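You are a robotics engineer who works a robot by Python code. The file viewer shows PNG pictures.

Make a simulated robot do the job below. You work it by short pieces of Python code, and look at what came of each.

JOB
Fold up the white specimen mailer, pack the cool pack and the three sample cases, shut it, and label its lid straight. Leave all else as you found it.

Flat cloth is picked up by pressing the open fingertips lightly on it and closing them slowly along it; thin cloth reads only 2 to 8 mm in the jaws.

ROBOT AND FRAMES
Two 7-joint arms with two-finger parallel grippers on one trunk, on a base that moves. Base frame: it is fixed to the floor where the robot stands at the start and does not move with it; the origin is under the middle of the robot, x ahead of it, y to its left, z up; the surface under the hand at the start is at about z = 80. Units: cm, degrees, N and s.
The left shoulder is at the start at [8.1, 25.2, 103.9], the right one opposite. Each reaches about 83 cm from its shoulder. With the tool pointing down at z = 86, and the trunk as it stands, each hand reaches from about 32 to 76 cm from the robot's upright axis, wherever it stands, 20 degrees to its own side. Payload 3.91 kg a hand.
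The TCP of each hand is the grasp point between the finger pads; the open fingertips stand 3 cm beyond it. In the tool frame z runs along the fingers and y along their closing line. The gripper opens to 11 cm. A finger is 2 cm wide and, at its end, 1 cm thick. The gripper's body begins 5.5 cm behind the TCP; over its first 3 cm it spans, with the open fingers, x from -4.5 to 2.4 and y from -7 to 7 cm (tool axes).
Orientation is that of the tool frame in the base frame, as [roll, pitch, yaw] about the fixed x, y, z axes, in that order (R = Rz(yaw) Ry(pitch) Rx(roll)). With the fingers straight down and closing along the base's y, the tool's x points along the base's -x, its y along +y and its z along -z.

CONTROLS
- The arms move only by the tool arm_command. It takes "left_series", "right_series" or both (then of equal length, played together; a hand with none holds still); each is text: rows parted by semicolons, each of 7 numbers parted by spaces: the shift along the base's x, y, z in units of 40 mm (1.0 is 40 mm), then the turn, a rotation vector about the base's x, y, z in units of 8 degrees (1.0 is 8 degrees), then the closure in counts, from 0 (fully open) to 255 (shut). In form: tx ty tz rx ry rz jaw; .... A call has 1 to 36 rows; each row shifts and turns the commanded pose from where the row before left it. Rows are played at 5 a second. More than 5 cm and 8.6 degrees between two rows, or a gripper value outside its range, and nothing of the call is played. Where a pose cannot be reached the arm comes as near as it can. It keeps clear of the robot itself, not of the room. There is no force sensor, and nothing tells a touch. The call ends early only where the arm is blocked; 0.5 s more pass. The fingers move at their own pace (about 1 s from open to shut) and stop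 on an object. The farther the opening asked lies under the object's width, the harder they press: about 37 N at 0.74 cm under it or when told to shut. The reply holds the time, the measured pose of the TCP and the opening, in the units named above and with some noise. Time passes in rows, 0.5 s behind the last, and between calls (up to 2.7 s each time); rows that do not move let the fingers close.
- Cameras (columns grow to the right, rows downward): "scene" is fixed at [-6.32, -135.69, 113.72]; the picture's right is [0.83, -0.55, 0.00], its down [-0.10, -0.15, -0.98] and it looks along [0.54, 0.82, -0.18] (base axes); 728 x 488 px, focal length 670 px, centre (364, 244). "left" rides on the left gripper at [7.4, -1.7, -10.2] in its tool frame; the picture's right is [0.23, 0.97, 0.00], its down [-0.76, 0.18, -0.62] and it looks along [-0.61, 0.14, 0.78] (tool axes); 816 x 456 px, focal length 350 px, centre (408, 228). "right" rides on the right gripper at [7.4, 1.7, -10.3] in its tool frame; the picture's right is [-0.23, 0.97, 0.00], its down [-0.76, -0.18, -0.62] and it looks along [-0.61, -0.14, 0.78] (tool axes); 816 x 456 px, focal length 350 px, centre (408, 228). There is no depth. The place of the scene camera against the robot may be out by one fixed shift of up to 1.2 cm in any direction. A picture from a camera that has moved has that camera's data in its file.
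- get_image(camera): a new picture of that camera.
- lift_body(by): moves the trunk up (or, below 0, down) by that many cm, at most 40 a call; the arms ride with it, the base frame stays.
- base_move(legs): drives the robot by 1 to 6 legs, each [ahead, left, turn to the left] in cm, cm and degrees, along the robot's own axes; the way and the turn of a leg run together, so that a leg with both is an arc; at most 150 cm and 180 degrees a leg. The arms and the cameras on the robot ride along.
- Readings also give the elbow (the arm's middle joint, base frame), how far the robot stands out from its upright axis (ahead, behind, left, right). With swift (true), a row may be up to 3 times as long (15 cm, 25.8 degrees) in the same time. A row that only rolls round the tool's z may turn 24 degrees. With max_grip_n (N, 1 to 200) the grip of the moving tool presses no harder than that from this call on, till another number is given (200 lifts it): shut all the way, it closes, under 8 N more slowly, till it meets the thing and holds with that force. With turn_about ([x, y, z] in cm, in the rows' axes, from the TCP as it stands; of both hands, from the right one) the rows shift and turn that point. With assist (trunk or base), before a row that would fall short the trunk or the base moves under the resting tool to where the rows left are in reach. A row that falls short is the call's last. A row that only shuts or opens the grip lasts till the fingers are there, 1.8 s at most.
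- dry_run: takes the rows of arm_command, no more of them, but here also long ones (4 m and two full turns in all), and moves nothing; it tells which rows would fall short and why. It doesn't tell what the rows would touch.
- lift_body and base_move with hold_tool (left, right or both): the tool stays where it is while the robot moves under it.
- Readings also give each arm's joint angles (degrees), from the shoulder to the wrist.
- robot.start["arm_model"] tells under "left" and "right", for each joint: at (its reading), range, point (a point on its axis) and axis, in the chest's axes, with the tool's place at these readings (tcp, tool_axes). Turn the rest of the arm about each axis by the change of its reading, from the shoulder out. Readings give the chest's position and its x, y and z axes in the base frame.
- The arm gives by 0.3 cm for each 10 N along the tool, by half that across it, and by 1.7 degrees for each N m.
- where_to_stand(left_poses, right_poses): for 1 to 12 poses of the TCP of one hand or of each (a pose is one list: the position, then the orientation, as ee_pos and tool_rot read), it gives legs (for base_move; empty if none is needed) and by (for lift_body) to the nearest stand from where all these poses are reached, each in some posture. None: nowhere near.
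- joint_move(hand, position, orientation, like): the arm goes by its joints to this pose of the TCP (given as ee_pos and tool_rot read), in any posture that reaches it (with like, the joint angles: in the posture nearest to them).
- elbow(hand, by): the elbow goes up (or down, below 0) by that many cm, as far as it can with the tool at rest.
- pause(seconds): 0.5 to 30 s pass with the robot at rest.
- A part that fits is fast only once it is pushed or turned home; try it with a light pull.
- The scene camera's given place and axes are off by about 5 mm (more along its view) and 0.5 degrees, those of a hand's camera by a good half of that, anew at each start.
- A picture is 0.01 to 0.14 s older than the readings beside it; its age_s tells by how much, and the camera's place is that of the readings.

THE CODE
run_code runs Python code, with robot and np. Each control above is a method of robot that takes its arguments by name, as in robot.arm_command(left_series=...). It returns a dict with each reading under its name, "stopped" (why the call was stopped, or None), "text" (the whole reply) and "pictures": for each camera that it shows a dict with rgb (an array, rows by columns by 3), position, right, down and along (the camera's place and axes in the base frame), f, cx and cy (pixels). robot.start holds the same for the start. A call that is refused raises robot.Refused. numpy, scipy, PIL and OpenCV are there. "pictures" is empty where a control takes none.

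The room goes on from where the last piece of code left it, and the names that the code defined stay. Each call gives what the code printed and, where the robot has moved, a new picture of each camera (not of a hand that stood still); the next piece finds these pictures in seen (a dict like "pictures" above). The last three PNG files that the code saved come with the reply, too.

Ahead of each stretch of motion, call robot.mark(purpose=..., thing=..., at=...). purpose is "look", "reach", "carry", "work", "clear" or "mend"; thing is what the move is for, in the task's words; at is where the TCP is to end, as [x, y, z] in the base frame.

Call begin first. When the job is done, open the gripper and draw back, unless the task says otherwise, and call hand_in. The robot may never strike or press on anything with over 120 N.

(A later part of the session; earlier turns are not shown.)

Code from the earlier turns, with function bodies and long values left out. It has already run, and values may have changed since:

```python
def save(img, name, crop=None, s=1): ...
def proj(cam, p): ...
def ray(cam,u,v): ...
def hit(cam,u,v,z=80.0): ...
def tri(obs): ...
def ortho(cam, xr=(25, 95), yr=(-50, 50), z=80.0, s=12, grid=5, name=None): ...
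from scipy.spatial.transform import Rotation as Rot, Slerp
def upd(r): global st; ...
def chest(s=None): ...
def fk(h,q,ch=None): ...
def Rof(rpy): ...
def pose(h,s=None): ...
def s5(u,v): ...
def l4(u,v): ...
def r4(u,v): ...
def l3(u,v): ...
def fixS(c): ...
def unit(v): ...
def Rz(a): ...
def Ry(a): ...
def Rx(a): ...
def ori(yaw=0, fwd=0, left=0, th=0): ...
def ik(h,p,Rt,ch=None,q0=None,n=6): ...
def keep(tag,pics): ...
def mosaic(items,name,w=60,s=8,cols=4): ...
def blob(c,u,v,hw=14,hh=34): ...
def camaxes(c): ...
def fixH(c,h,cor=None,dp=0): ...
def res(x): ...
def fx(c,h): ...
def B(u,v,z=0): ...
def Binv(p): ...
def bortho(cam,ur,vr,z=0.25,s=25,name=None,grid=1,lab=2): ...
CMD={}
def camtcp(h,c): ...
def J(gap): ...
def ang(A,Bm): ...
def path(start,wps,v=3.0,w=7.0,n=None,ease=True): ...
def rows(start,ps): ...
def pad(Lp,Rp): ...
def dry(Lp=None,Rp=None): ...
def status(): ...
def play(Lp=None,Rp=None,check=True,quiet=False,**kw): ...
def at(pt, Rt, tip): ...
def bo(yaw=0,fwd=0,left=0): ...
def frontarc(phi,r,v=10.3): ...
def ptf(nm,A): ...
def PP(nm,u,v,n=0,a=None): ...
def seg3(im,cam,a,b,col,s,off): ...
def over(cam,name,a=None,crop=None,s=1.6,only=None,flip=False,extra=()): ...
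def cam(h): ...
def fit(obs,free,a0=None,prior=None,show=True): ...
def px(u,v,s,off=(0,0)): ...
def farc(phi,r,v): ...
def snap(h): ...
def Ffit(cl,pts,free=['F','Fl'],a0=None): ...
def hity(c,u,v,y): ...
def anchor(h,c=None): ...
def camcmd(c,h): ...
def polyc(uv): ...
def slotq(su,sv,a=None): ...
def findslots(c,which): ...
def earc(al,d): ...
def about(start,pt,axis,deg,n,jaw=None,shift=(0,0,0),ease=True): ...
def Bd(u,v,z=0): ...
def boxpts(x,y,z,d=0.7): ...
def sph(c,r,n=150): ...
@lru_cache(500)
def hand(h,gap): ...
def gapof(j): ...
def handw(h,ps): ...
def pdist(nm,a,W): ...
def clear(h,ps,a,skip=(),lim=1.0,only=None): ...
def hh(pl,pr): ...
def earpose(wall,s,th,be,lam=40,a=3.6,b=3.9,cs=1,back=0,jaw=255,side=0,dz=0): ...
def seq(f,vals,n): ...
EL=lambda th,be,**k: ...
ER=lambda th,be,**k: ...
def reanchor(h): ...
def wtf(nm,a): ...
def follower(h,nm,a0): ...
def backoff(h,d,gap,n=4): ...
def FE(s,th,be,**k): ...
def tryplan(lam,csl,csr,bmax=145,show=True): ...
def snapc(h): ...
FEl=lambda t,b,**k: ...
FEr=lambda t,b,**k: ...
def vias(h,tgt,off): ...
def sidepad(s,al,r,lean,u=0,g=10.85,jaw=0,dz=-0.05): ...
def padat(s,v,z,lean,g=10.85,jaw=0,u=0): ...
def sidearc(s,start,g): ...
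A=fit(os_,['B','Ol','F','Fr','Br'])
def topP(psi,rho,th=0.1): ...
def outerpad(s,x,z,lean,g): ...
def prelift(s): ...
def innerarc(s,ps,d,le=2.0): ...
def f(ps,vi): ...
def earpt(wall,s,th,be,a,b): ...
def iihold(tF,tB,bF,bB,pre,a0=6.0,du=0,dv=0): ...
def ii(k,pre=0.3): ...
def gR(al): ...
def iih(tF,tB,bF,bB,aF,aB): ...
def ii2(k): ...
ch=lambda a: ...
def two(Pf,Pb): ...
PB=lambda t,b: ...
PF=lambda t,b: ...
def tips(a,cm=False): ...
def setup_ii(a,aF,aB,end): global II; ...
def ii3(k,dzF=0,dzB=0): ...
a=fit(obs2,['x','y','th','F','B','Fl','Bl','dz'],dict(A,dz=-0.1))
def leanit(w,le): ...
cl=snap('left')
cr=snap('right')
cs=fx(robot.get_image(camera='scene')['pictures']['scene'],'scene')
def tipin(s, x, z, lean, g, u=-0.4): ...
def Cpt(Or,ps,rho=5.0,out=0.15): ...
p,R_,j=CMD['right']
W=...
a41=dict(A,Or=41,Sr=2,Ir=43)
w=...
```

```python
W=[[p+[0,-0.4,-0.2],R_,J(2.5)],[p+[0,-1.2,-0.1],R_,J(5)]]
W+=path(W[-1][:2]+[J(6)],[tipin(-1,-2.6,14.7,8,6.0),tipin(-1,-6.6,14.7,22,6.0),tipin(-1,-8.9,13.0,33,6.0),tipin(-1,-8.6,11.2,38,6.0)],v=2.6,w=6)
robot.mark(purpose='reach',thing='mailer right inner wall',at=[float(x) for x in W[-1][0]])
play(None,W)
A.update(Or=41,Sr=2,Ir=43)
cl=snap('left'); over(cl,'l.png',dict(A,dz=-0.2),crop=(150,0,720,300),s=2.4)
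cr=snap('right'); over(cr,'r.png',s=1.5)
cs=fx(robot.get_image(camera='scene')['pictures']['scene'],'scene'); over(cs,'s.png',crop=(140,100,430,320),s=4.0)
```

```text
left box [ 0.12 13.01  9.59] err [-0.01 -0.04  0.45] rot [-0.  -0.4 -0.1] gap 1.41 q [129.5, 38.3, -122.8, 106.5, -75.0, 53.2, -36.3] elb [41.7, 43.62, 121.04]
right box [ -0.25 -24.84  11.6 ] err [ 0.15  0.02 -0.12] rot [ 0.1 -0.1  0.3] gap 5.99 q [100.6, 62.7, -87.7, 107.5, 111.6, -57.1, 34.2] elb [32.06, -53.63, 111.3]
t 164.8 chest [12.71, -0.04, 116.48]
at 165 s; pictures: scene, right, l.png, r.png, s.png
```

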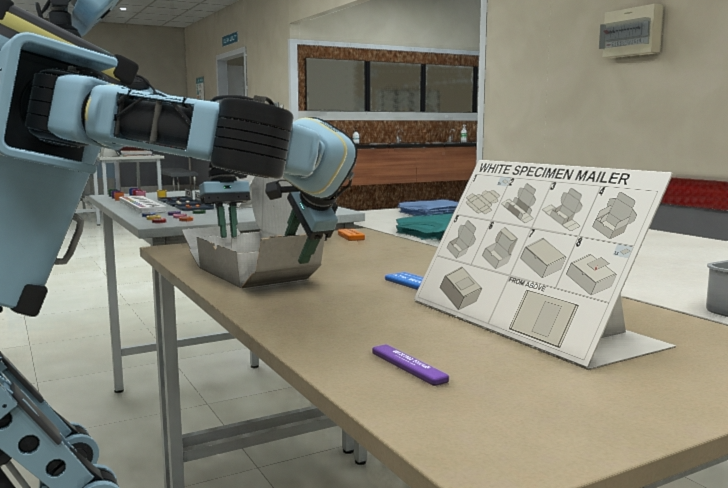

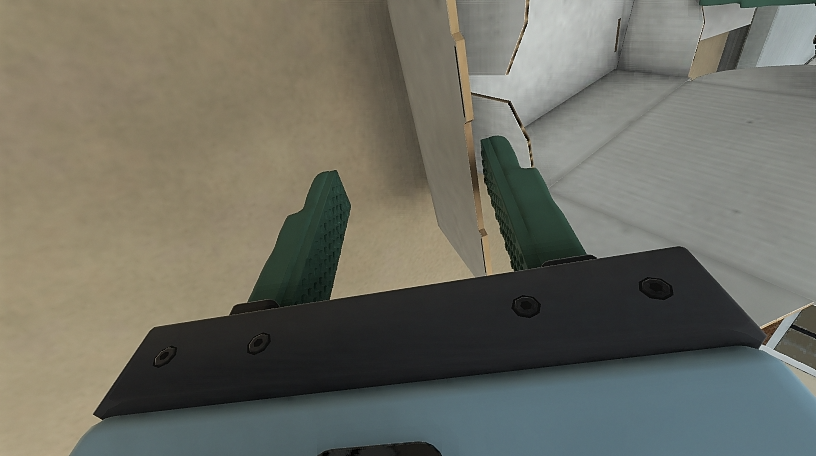

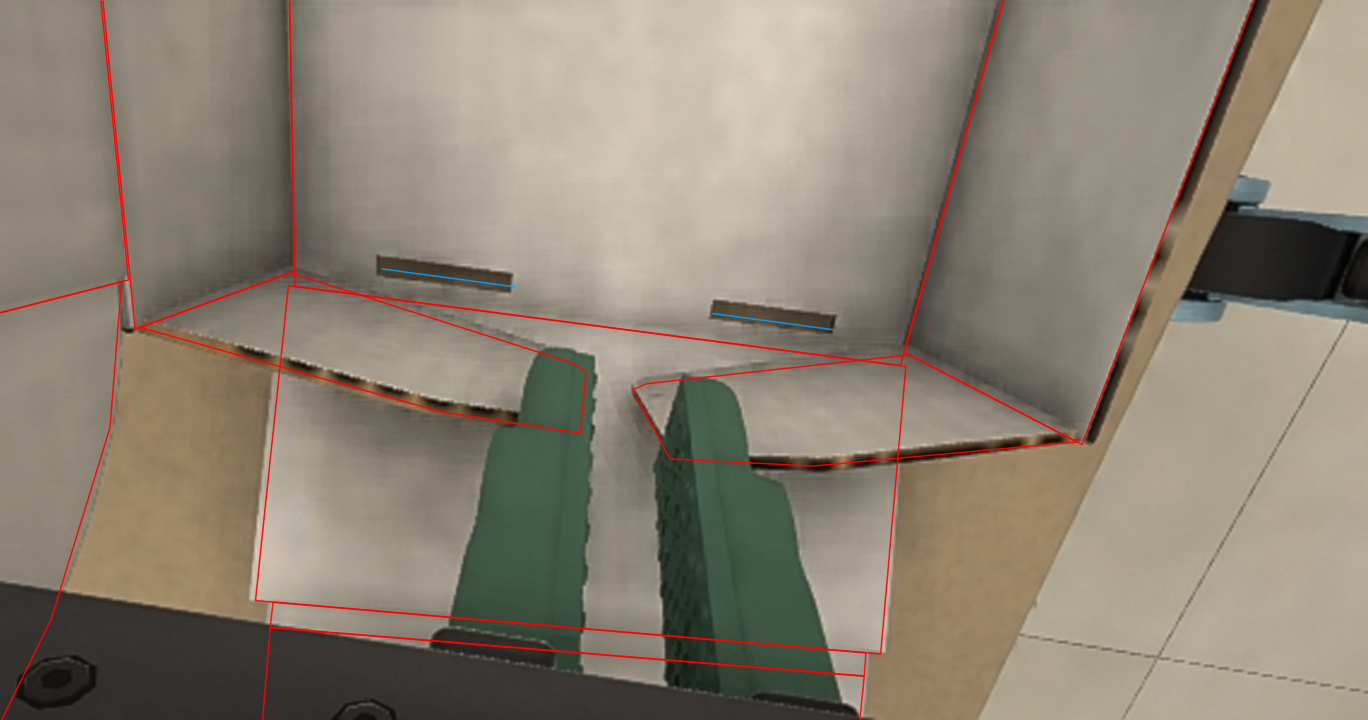

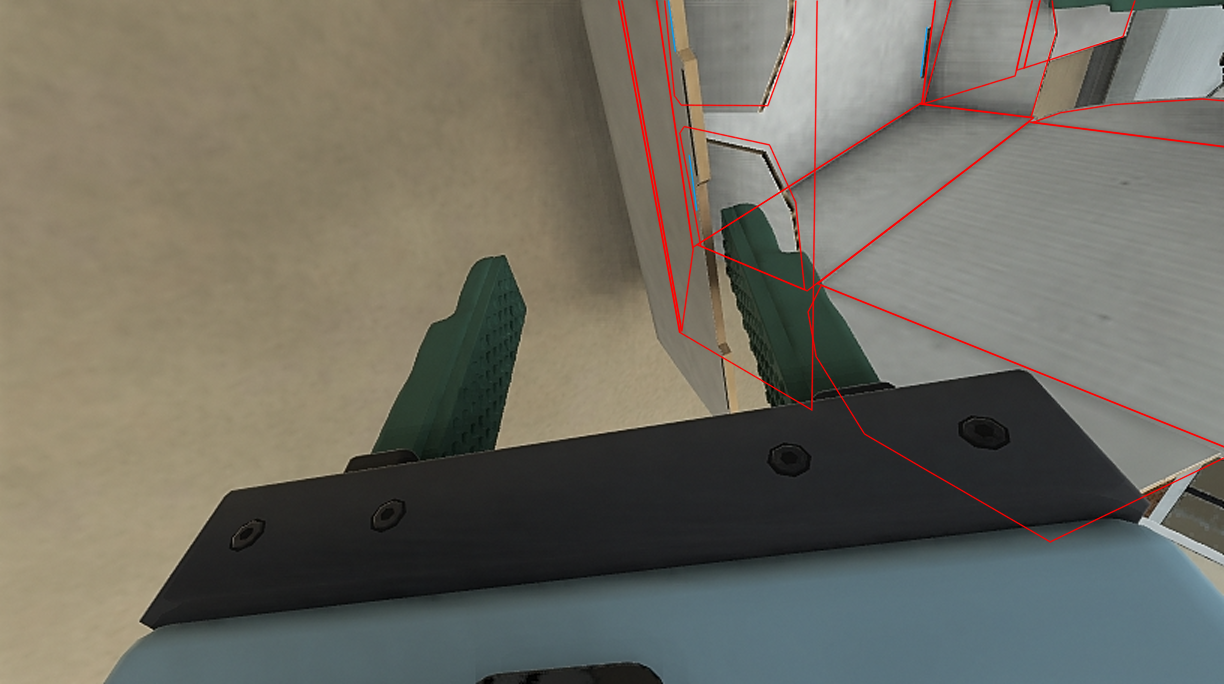

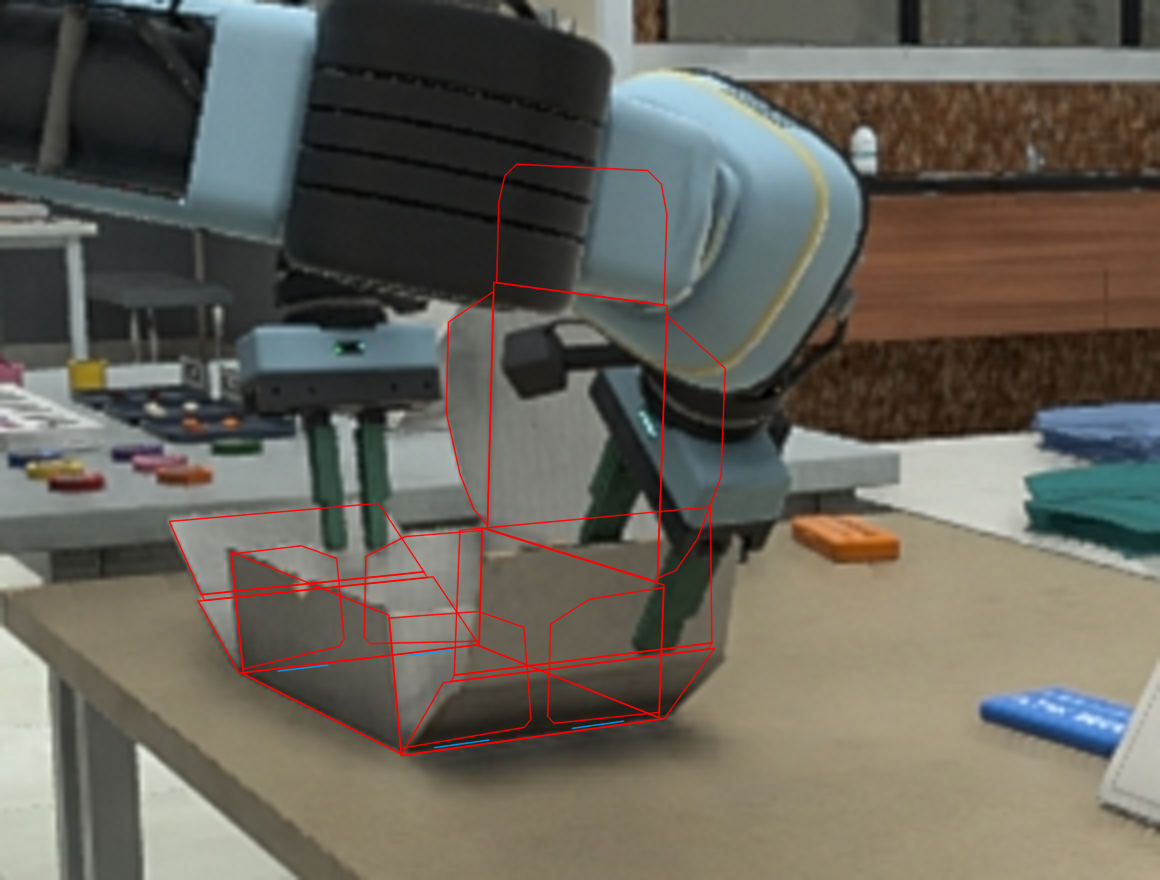

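```python
obs=[(cs,'Ir',(-7.05,-27.5),(140+484/4,100+557/4)),(cs,'Or',(7.75,-19.55),(140+727/4,100+657/4)),
 (cr,'Ir',[(-7,-27.5),(7,-27.5)],(700/1.5,215/1.5)),(cr,'Ir',(7.35,-20.15),(660/1.5,338/1.5)),(cr,'Ir',[(-7,-20.15),(7,-20.15)],(583/1.5,10/1.5))]
a=fit(obs,['Or','Ir'],A)
over(cr,'r.png',a,s=1.5); over(cs,'s.png',a,crop=(200,180,380,310),s=6.0)
print(Binv(PP('Ir',0,-27.5,a=a)),Binv(PP('Ir',0,-20.15,a=a)))
```

```text
{'Or': 33.4, 'Ir': 33.67} res [-0.3  1.5 -2.2  1.5 -0.1 -2.5 -4.  -2. ]
[-2.23603808e-15 -2.14259333e+01  1.14915435e+01] [-2.10155264e-15 -1.88001747e+01  4.62656778e+00]
at 165 s; pictures: r.png, s.png
```

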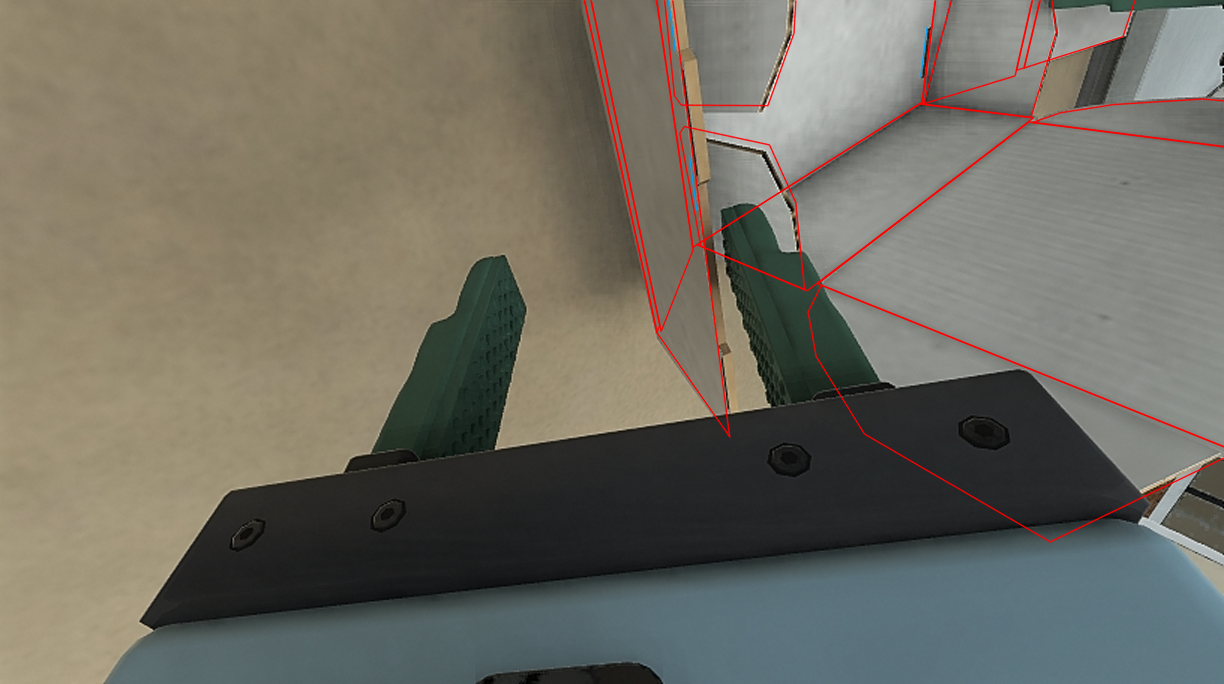

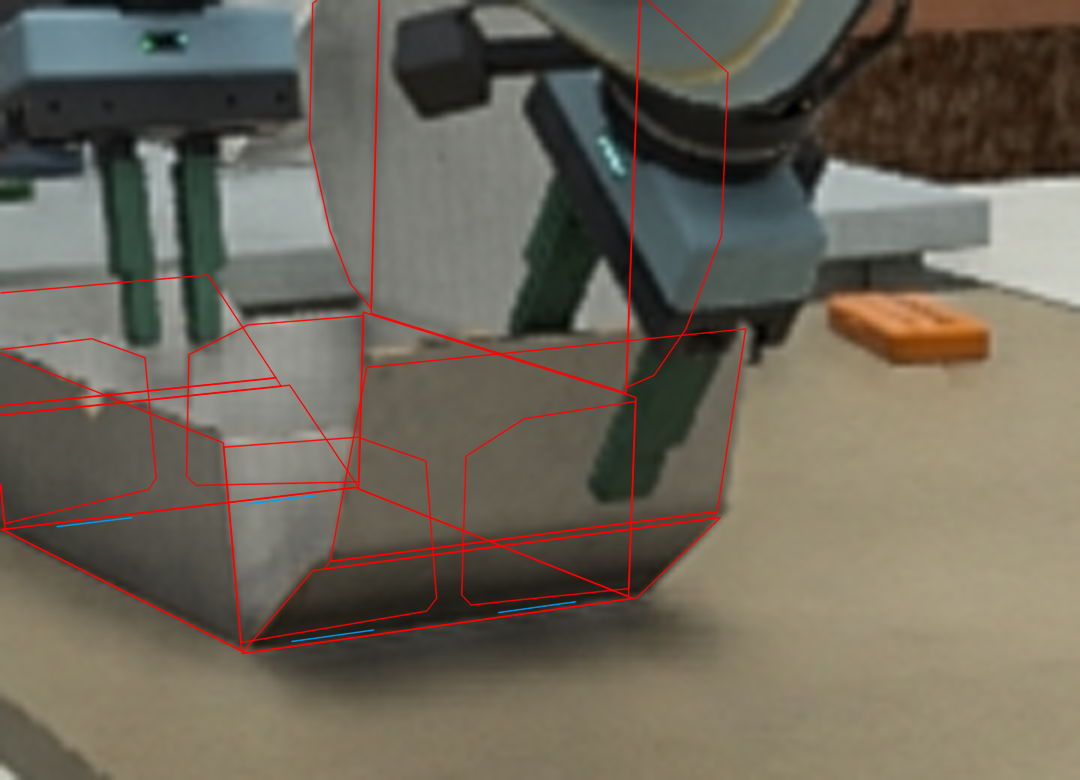

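```python
A.update(Or=33.4,Ir=33.7,Fr=80,Br=80)
def padedge(Or,ps,lam,rho=5.0):
    l=np.radians(lam); c=Cpt(Or,ps,rho,0.6); return c-0.45*np.array([np.cos(l),np.sin(l)])+0.45*np.array([np.sin(l),-np.cos(l)])
def xwall(Or,z): return -(z-0.15)/np.tan(np.radians(Or))-0.2
def rollpose(s,Or,ps,lam,g=None,u=-0.4,rho=5.0):
    e=padedge(Or,ps,lam,rho); l=np.radians(lam)
    if g is None:
        g=6.
        for i in range(5): g=(e[0]-xwall(Or,e[1]-g*np.sin(l)))/np.cos(l)
    o=e-g*np.array([np.cos(l),np.sin(l)])
    return tipin(s,e[0],e[1],lam,g,u),e,o,g
TAB=[(33.4,35.7,38,6),(42,37,38,6),(51,40,38,6),(60,44,38,6),(68,49,38,6),(75,55,38,6),(81,62,38,6),(85,70,38,6),(87.5,78,37,6),(88.5,87,33,6),(88.5,96,29,6),(88.5,106,25,5.65),(88.5,116,21,5.25)]
for t in TAB:
    w,e,o,g=rollpose(-1,*t); print(t,e.round(2),o.round(2),'free',round(xwall(t[0],o[1])-o[0],2),'g touch',round(rollpose(-1,*t[:3])[3],2),clear('right',w,dict(A,Or=t[0],Ir=t[1]-2,Fr=89,Br=89),lim=1.0,skip=('Ir','Or','Sr')),hh(CMD['left'],w))
```

```text
(33.4, 35.7, 38, 6) [-9.18  8.43] [-13.91   4.74] free 6.75 g touch -7.08 [] 28.9
(42, 37, 38, 6) [-7.64  9.73] [-12.37   6.04] free 5.63 g touch 0.29 [] 27.0
(51, 40, 38, 6) [-5.69 10.82] [-10.42   7.13] free 4.56 g touch 2.09 [] 24.7
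(60, 44, 38, 6) [-3.5  11.53] [-8.23  7.84] free 3.59 g touch 2.8 [] 22.5
(68, 49, 38, 6) [-1.38 11.76] [-6.1   8.06] free 2.71 g touch 3.38 [] 20.4
(75, 55, 38, 6) [ 0.58 11.56] [-4.15  7.86] free 1.88 g touch 4.03 [] 18.7
(81, 62, 38, 6) [ 2.29 11.01] [-2.44  7.31] free 1.11 g touch 4.75 [] 17.4
(85, 70, 38, 6) [ 3.49 10.24] [-1.23  6.55] free 0.47 g touch 5.44 [] 16.6
(87.5, 78, 37, 6) [4.25 9.44] [-0.54  5.83] free 0.1 g touch 5.88 [('f-', 'Fr', 0.6), ('f-', 'Br', 0.6)] 16.3
(88.5, 87, 33, 6) [4.59 8.62] [-0.44  5.35] free 0.1 g touch 5.88 [('f-', 'Fr', 0.5), ('f-', 'Br', 0.5)] 16.2
(88.5, 96, 29, 6) [4.64 7.84] [-0.6   4.93] free 0.28 g touch 5.69 [('f-', 'Fr', 0.7), ('f-', 'Br', 0.7)] 15.9
(88.5, 106, 25, 5.65) [4.56 6.98] [-0.56  4.59] free 0.24 g touch 5.39 [('f-', 'Fr', 0.7), ('f-', 'Br', 0.7)] 15.4
(88.5, 116, 21, 5.25) [4.33 6.14] [-0.57  4.26] free 0.27 g touch 4.97 [('f-', 'Fr', 0.6), ('f-', 'Br', 0.6)] 15.1
at 165 s; pictures: none, as the robot has not moved
```

```python
rho=4.8
TAB=[(33.4,35.7,38,6),(39,36.5,38,6),(46,38,38,6),(53,40.5,38,6),(60,44,38,6),(66,47.5,38,6),(72,52,38,6),(77,57,38,6),(81.5,63,38,6),(85,70,38,6),(87.5,78,38,6),(88.5,87,35,6),(88.5,96,31,5.68),(88.5,106,26,5.3),(88.5,116,21,4.85)]
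Wr=[]
for t in TAB:
    w,e,o,g=rollpose(-1,*t,rho=rho); Wr.append(w); print(t,'free',round(xwall(t[0],o[1])-o[0],2),end='; ')
W=[tipin(-1,-9.4,12.3,38,6),tipin(-1,-10.7,12.9,38,6),tipin(-1,-11.7,11.8,38,6),tipin(-1,-11.3,9.9,38,6),tipin(-1,-10.2,8.5,38,6)]+Wr
print()
for w in W[:6]: print(clear('right',w,A,lim=1.0))
robot.mark(purpose='work',thing='mailer right inner wall',at=[float(x) for x in W[-1][0]])
play(None,W)
A.update(Or=88.5,Ir=114,Fr=89,Br=89)
cl=snap('left'); over(cl,'l.png',dict(A,dz=-0.2),crop=(150,0,720,300),s=2.4)
cr=snap('right'); over(cr,'r.png',s=1.5)
cs=fx(robot.get_image(camera='scene')['pictures']['scene'],'scene'); over(cs,'s.png',crop=(170,160,380,310),s=5.5)
```

```text
(33.4, 35.7, 38, 6) free 6.96; (39, 36.5, 38, 6) free 6.18; (46, 38, 38, 6) free 5.33; (53, 40.5, 38, 6) free 4.53; (60, 44, 38, 6) free 3.75; (66, 47.5, 38, 6) free 3.1; (72, 52, 38, 6) free 2.42; (77, 57, 38, 6) free 1.81; (81.5, 63, 38, 6) free 1.2; (85, 70, 38, 6) free 0.66; (87.5, 78, 38, 6) free 0.22; (88.5, 87, 35, 6) free 0.17; (88.5, 96, 31, 5.68) free 0.08; (88.5, 106, 26, 5.3) free 0.07; (88.5, 116, 21, 4.85) free 0.07; 
[('f+', 'Ir', 0.8)]
[]
[]
[]
[('f+', 'Ir', 0.9)]
[('f+', 'Ir', -0.1)]
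left box [ 0.13 13.01  9.59] err [-0.   -0.04  0.45] rot [-0.  -0.4 -0.1] gap 1.41 q [129.6, 38.3, -122.8, 106.5, -74.9, 53.2, -36.3] elb [41.7, 43.62, 121.04]
right box [ -0.17 -11.34   8.15] err [ 0.23 -0.1  -0.  ] rot [ 0.1 -0.1  0.1] gap 4.85 q [107.6, 37.2, -97.6, 106.6, 88.6, -60.4, 68.2] elb [42.33, -43.14, 111.66]
t 169.4 chest [12.72, -0.06, 116.43]
at 169 s; pictures: scene, right, l.png, r.png, s.png
```

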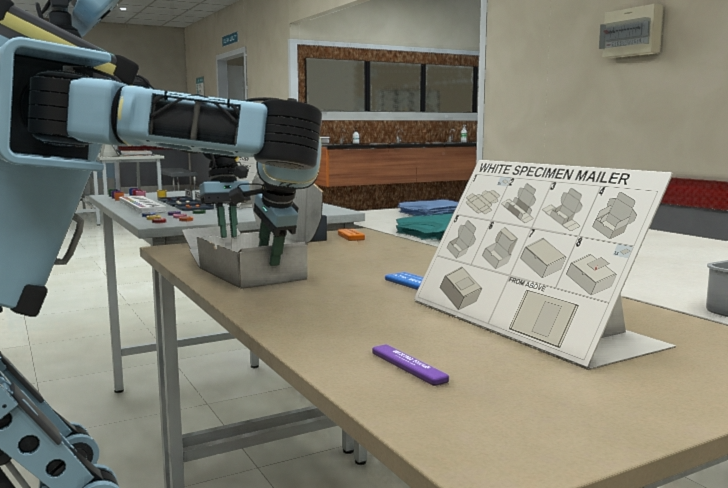

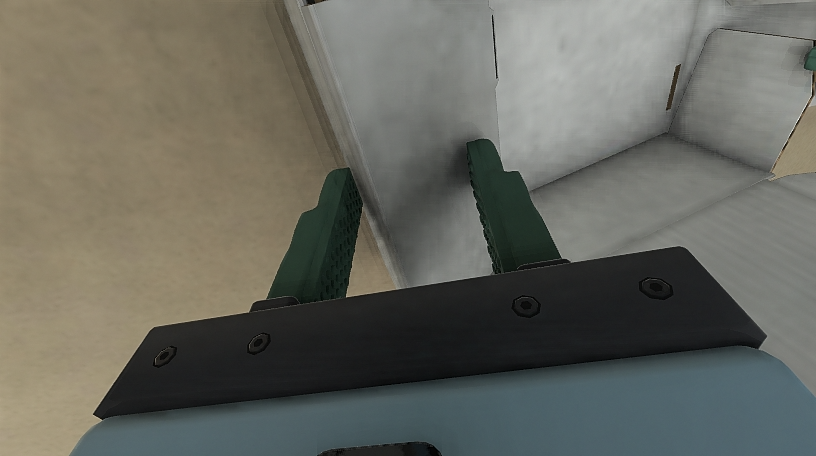

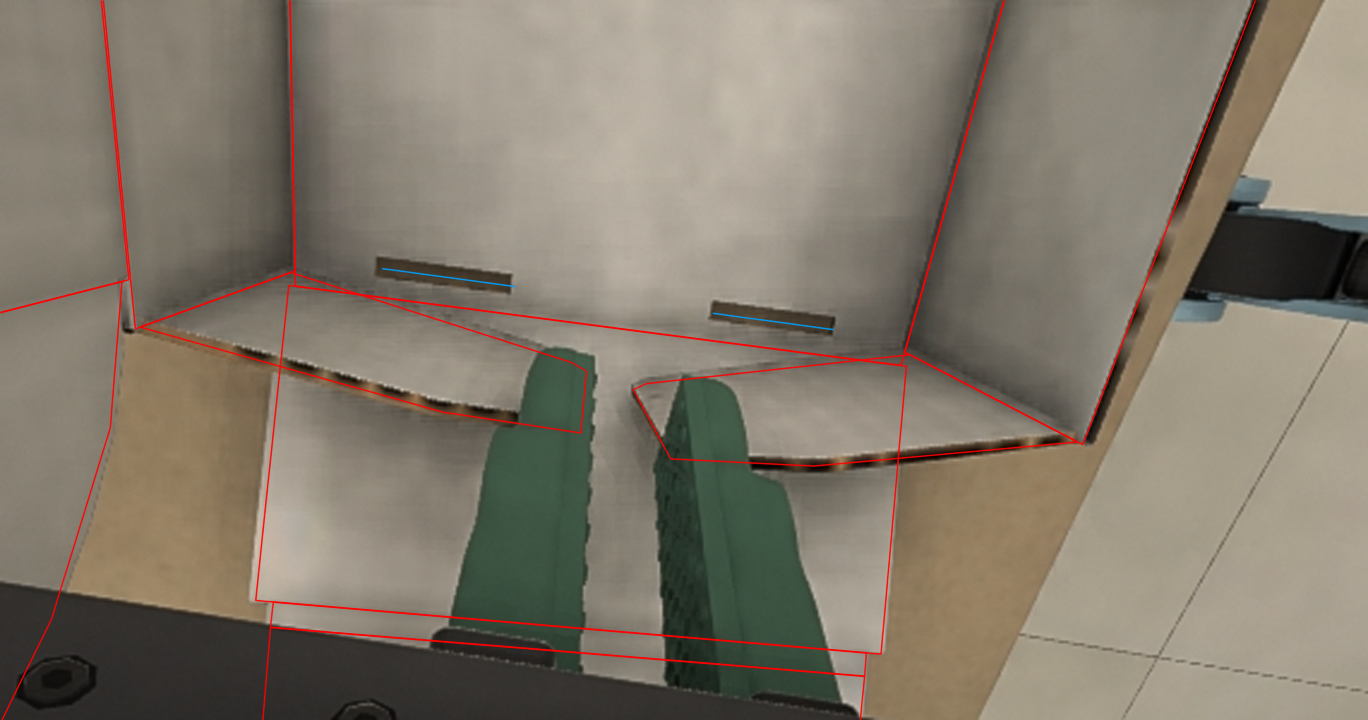

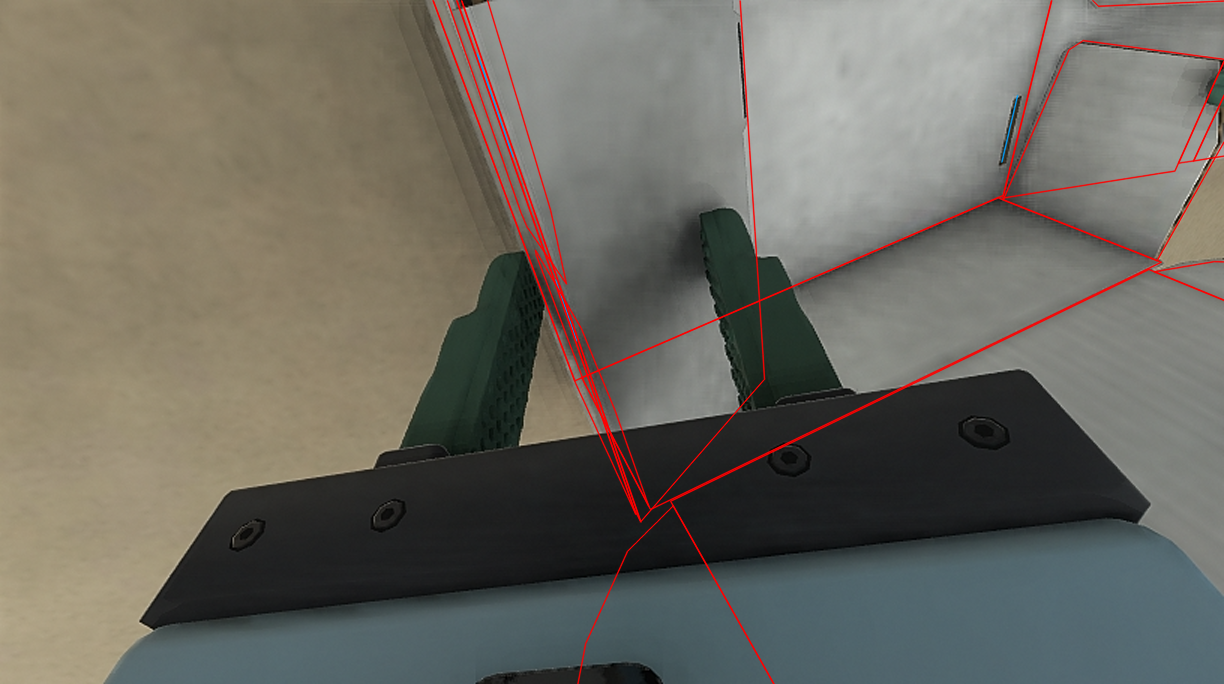

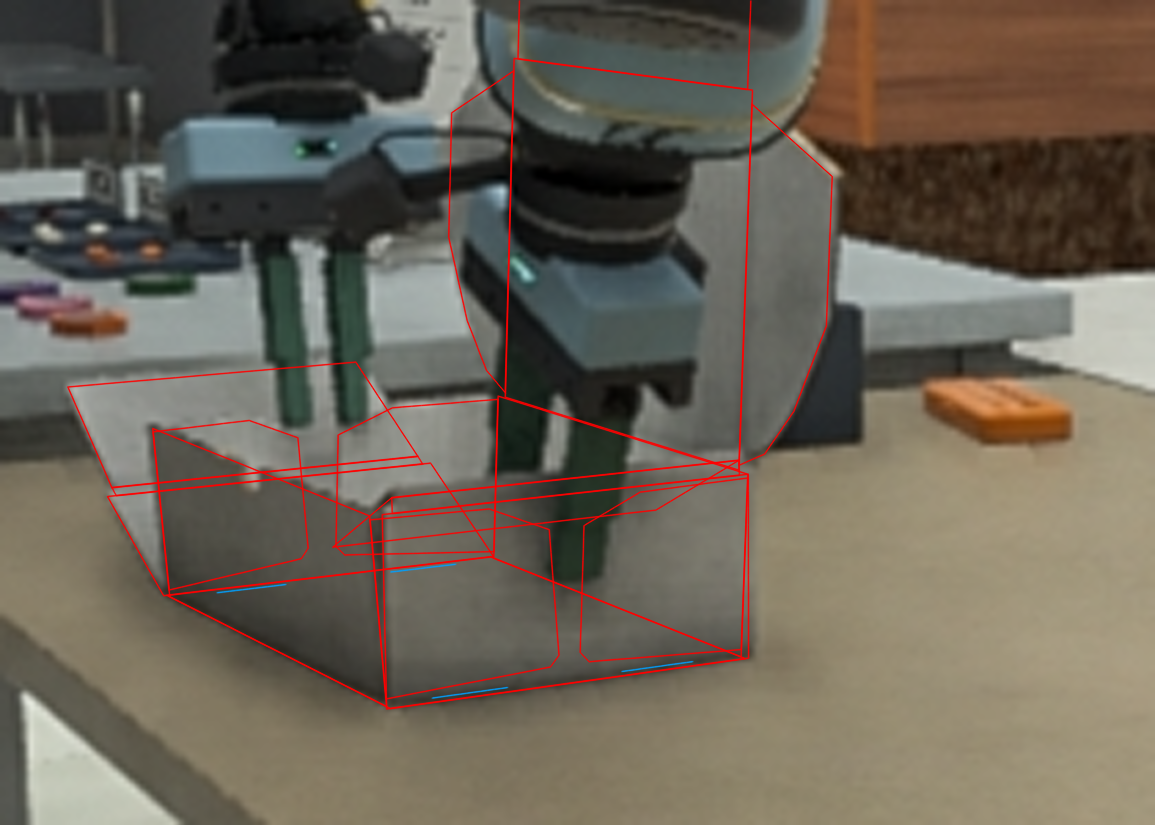

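```python
TAB=[(88.5,125,17,4.95),(88.7,134,13,5.1),(89,142,10,5.25),(89,150,7,5.4),(89,157,4,5.55),(89.5,163,2,5.7),(89.5,168,0,5.8)]
W=[]
for Or,ps,lam,rho in TAB:
    w,e,o,g=rollpose(-1,Or,ps,lam,None,rho=rho); w,e,o,g=rollpose(-1,Or,ps,lam,g+0.05,rho=rho); W.append(w)
    print(ps,e.round(2),o.round(2),round(g,2),clear('right',w,dict(A,Or=Or,Ir=ps-2),lim=1.2,skip=('Ir','Or','Sr','Fr','Br')))
Rt=bo(0,0,0); sq=[at(B(-0.4,-11.78,2.3),Rt,[0,0,3]),Rt,255]
W+=[[sq[0],Rt,J(0.8)],sq,sq]
robot.mark(purpose='work',thing='mailer right inner wall',at=[float(x) for x in sq[0]])
r=play(None,W); print(r['text'][:600])
A.update(Or=90,Sr=90,Ir=90,Fr=90,Br=90)
cl=snap('left'); over(cl,'l.png',dict(A,dz=-0.2),crop=(150,0,720,300),s=2.4)
cr=snap('right'); save(cr,'r.png',crop=(250,0,600,300),s=3.3)
cs=fx(robot.get_image(camera='scene')['pictures']['scene'],'scene'); over(cs,'s.png',crop=(170,160,380,310),s=5.5)
```

```text
125 [3.95 5.45] [-0.35  4.14] 4.5 []
134 [3.63 4.69] [-0.33  3.78] 4.07 []
142 [3.26 4.03] [-0.31  3.4 ] 3.62 []
150 [2.76 3.43] [-0.3   3.05] 3.09 []
157 [2.25 2.94] [-0.3   2.76] 2.55 []
163 [1.78 2.53] [-0.27  2.46] 2.05 []
168 [1.32 2.27] [-0.27  2.27] 1.59 []
left box [ 0.17 13.04  9.6 ] err [ 0.04 -0.02  0.46] rot [-0.1 -0.6 -0. ] gap 1.41 q [129.6, 38.3, -122.8, 106.4, -75.0, 53.2, -36.3] elb [41.7, 43.62, 121.04]
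right box [ -0.16 -11.87   5.74] err [ 0.24 -0.09  0.44] rot [-0.2 -0.3  0.2] gap 0.85 q [112.1, 25.8, -105.3, 101.1, 84.0, -74.4, 76.7] elb [45.45, -37.46, 113.27]
t 171.5 chest [12.69, -0.05, 116.43]
time: 171.5
left_ee_pos: [56.1, 15.53, 89.6]
left_tool_rot: [179.3, -14.0, -94.9]
left_finger_gap: 1.41
left_joint angles: [129.6, 38.3, -122.8, 106.4, -75.0, 53.2, -36.3]
left_elbow: [41.7, 43.62, 121.04]
right_ee_pos: [55.53, -9.37, 85.74]
right_tool_rot: [-179.8, 0.3, 179.6]
right_finger_gap: 0.85
right_joint angles: [112.1, 25.8, -105.3, 101.1, 84.0, -74.4, 76.7]
right_elbow: [45.45, -37.46, 113.27]
right joints allow a turn about the tool's z of: [90.0, -240.0]
trunk travel left (down, up): [-41.9, 9.5]
robot x, y, heading: [8.62, 0.07, -0.2]
stands out: [53.5, 28.4, 51.6, 43.9]
chest pos
at 172 s; pictures: scene, right, l.png, r.png, s.png
```

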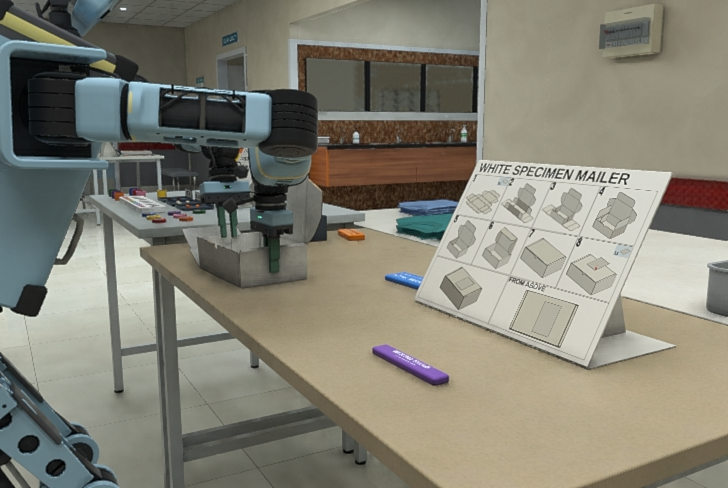

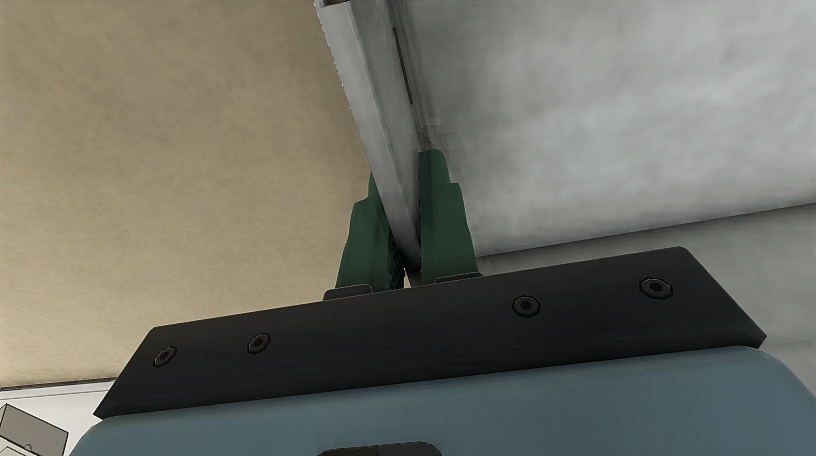

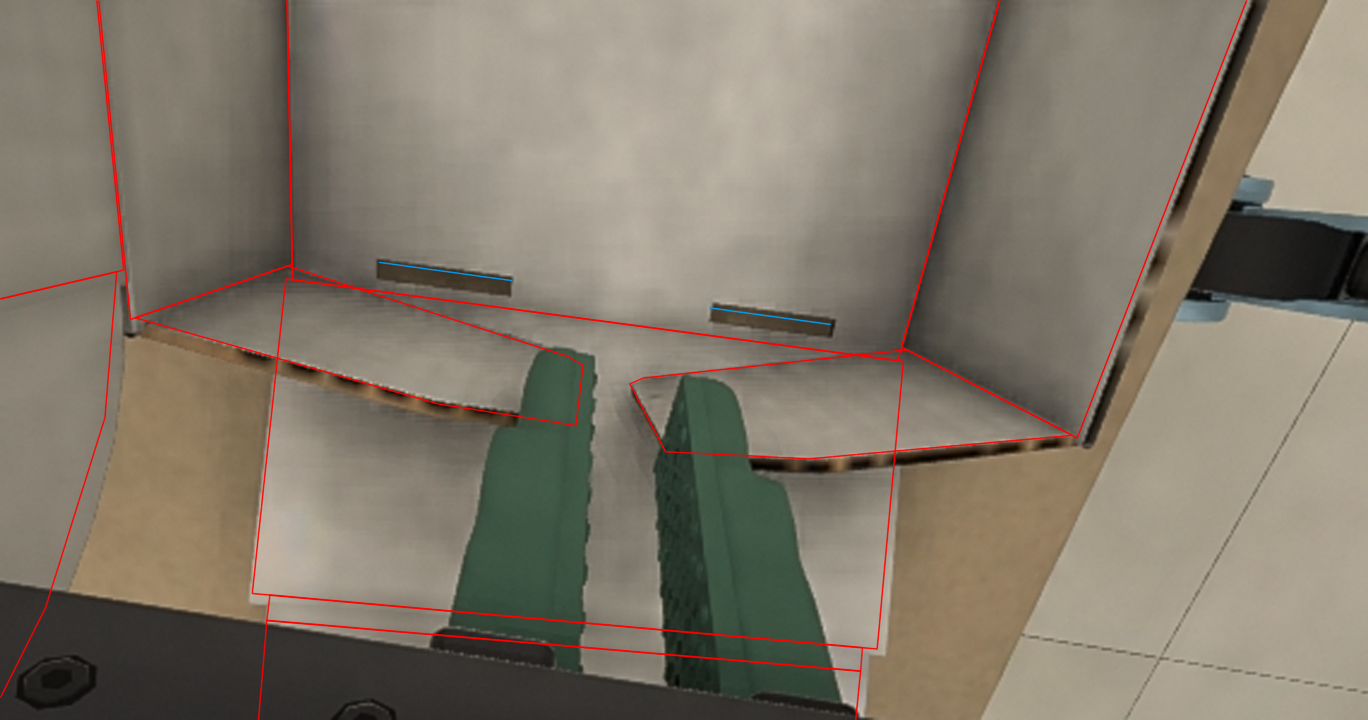

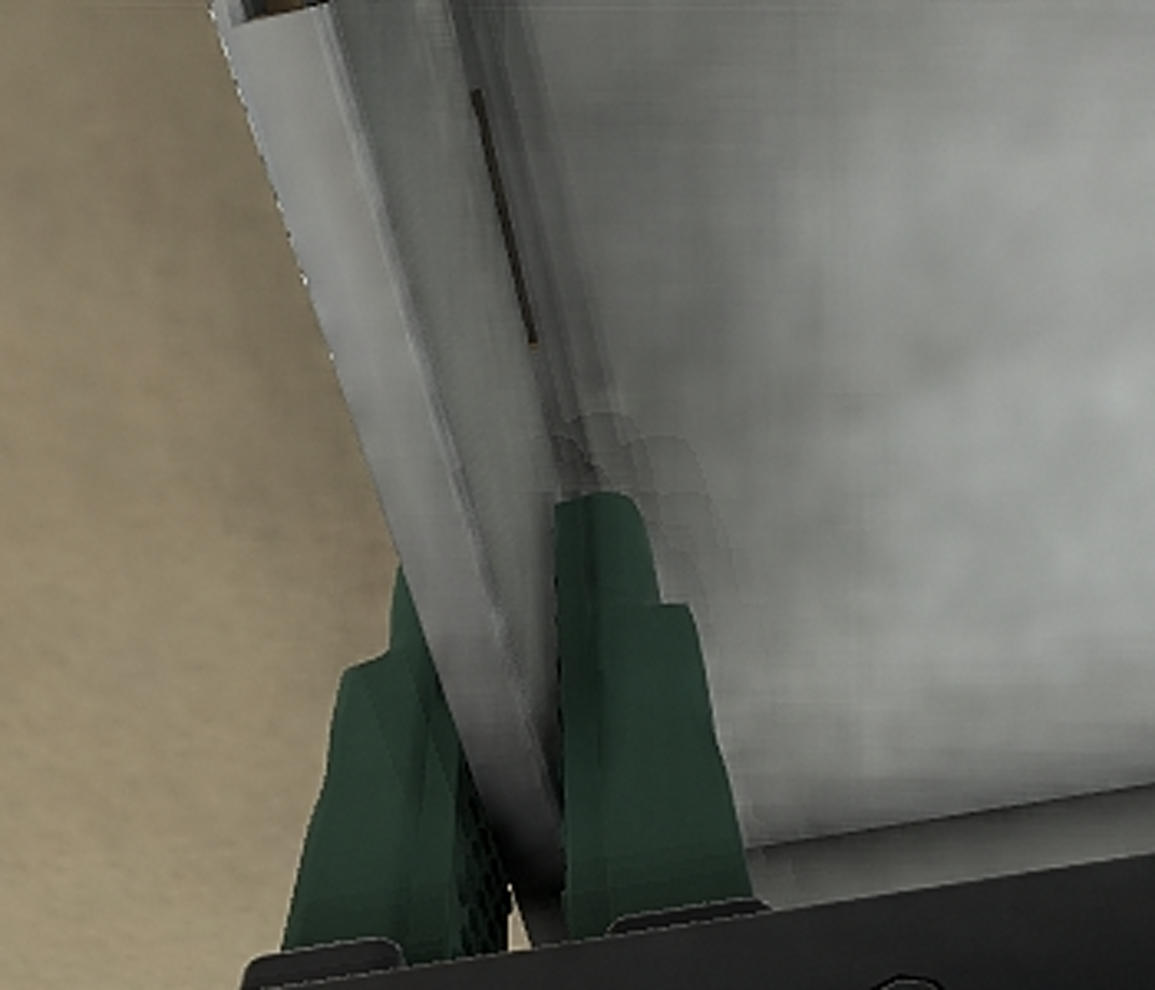

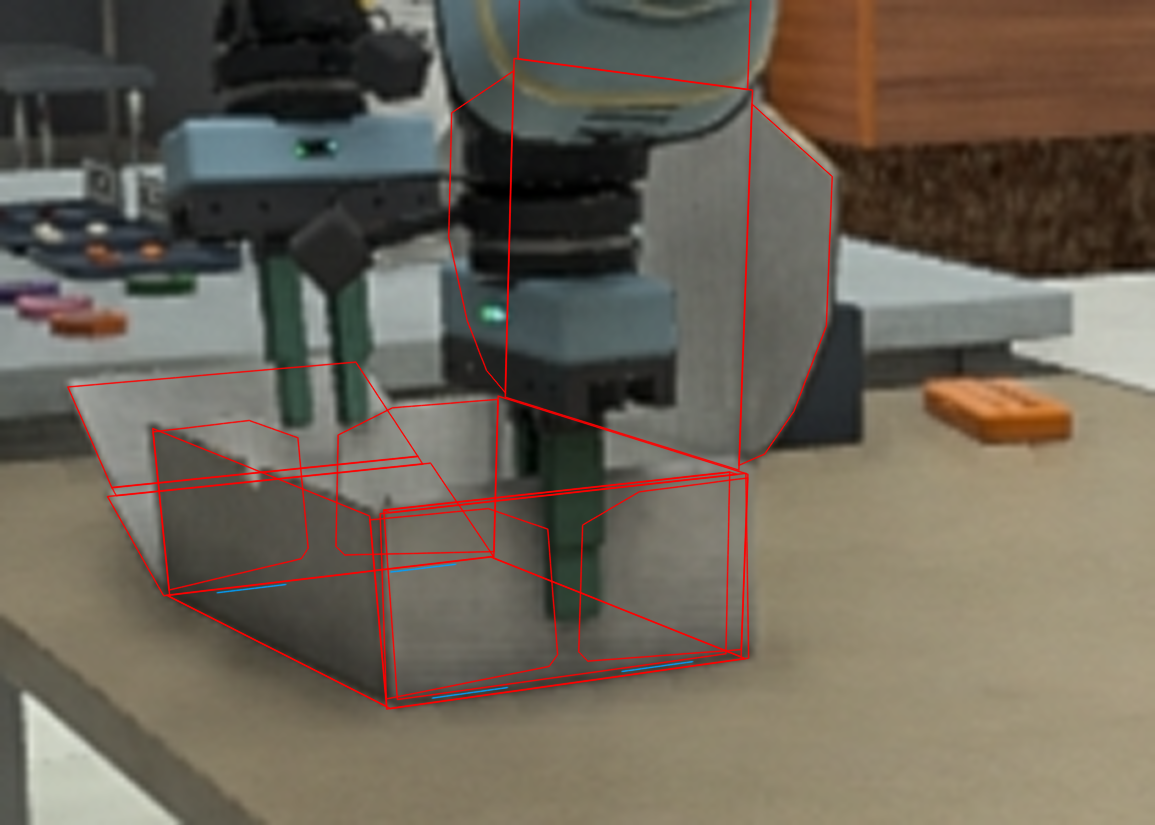

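```python
print(r['text'])
print({k:v for k,v in r.items() if k not in('pictures','text')}.keys())
ims=[robot.get_image(camera='right')['pictures']['right']['rgb'].astype(float) for i in range(6)]
c2=dict(cr); c2['rgb']=np.clip((np.mean(ims,0)-40)*1.7,0,255)
save(c2,'a.png',crop=(300,0,450,130),s=8)
over(c2,'b.png',crop=(300,0,450,130),s=8,only=['Or','Sr','Ir','base'])
ims=[robot.get_image(camera='scene')['pictures']['scene']['rgb'].astype(float) for i in range(8)]
cs2=dict(cs); cs2['rgb']=np.clip((np.mean(ims,0)-40)*1.7,0,255)
save(cs2,'c.png',crop=(225,232,315,295),s=13)
```

```text
time: 171.5
left_ee_pos: [56.1, 15.53, 89.6]
left_tool_rot: [179.3, -14.0, -94.9]
left_finger_gap: 1.41
left_joint angles: [129.6, 38.3, -122.8, 106.4, -75.0, 53.2, -36.3]
left_elbow: [41.7, 43.62, 121.04]
right_ee_pos: [55.53, -9.37, 85.74]
right_tool_rot: [-179.8, 0.3, 179.6]
right_finger_gap: 0.85
right_joint angles: [112.1, 25.8, -105.3, 101.1, 84.0, -74.4, 76.7]
right_elbow: [45.45, -37.46, 113.27]
right joints allow a turn about the tool's z of: [90.0, -240.0]
trunk travel left (down, up): [-41.9, 9.5]
robot x, y, heading: [8.62, 0.07, -0.2]
stands out: [53.5, 28.4, 51.6, 43.9]
chest position: [12.69, -0.05, 116.43]
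chest axes: [[0.9073, -0.0027, -0.4205], [0.003, 1.0, 0.0001], [0.4205, -0.0014, 0.9073]]
dict_keys(['stopped', 'time', 'left_ee_pos', 'left_tool_rot', 'left_finger_gap', 'left_joint angles', 'left_elbow', 'right_ee_pos', 'right_tool_rot', 'right_finger_gap', 'right_joint angles', 'right_elbow', "right joints allow a turn about the tool's z of", 'trunk travel left (down, up)', 'robot x, y, heading', 'stands out', 'chest position', 'chest axes'])
at 172 s; pictures: a.png, b.png, c.png
```

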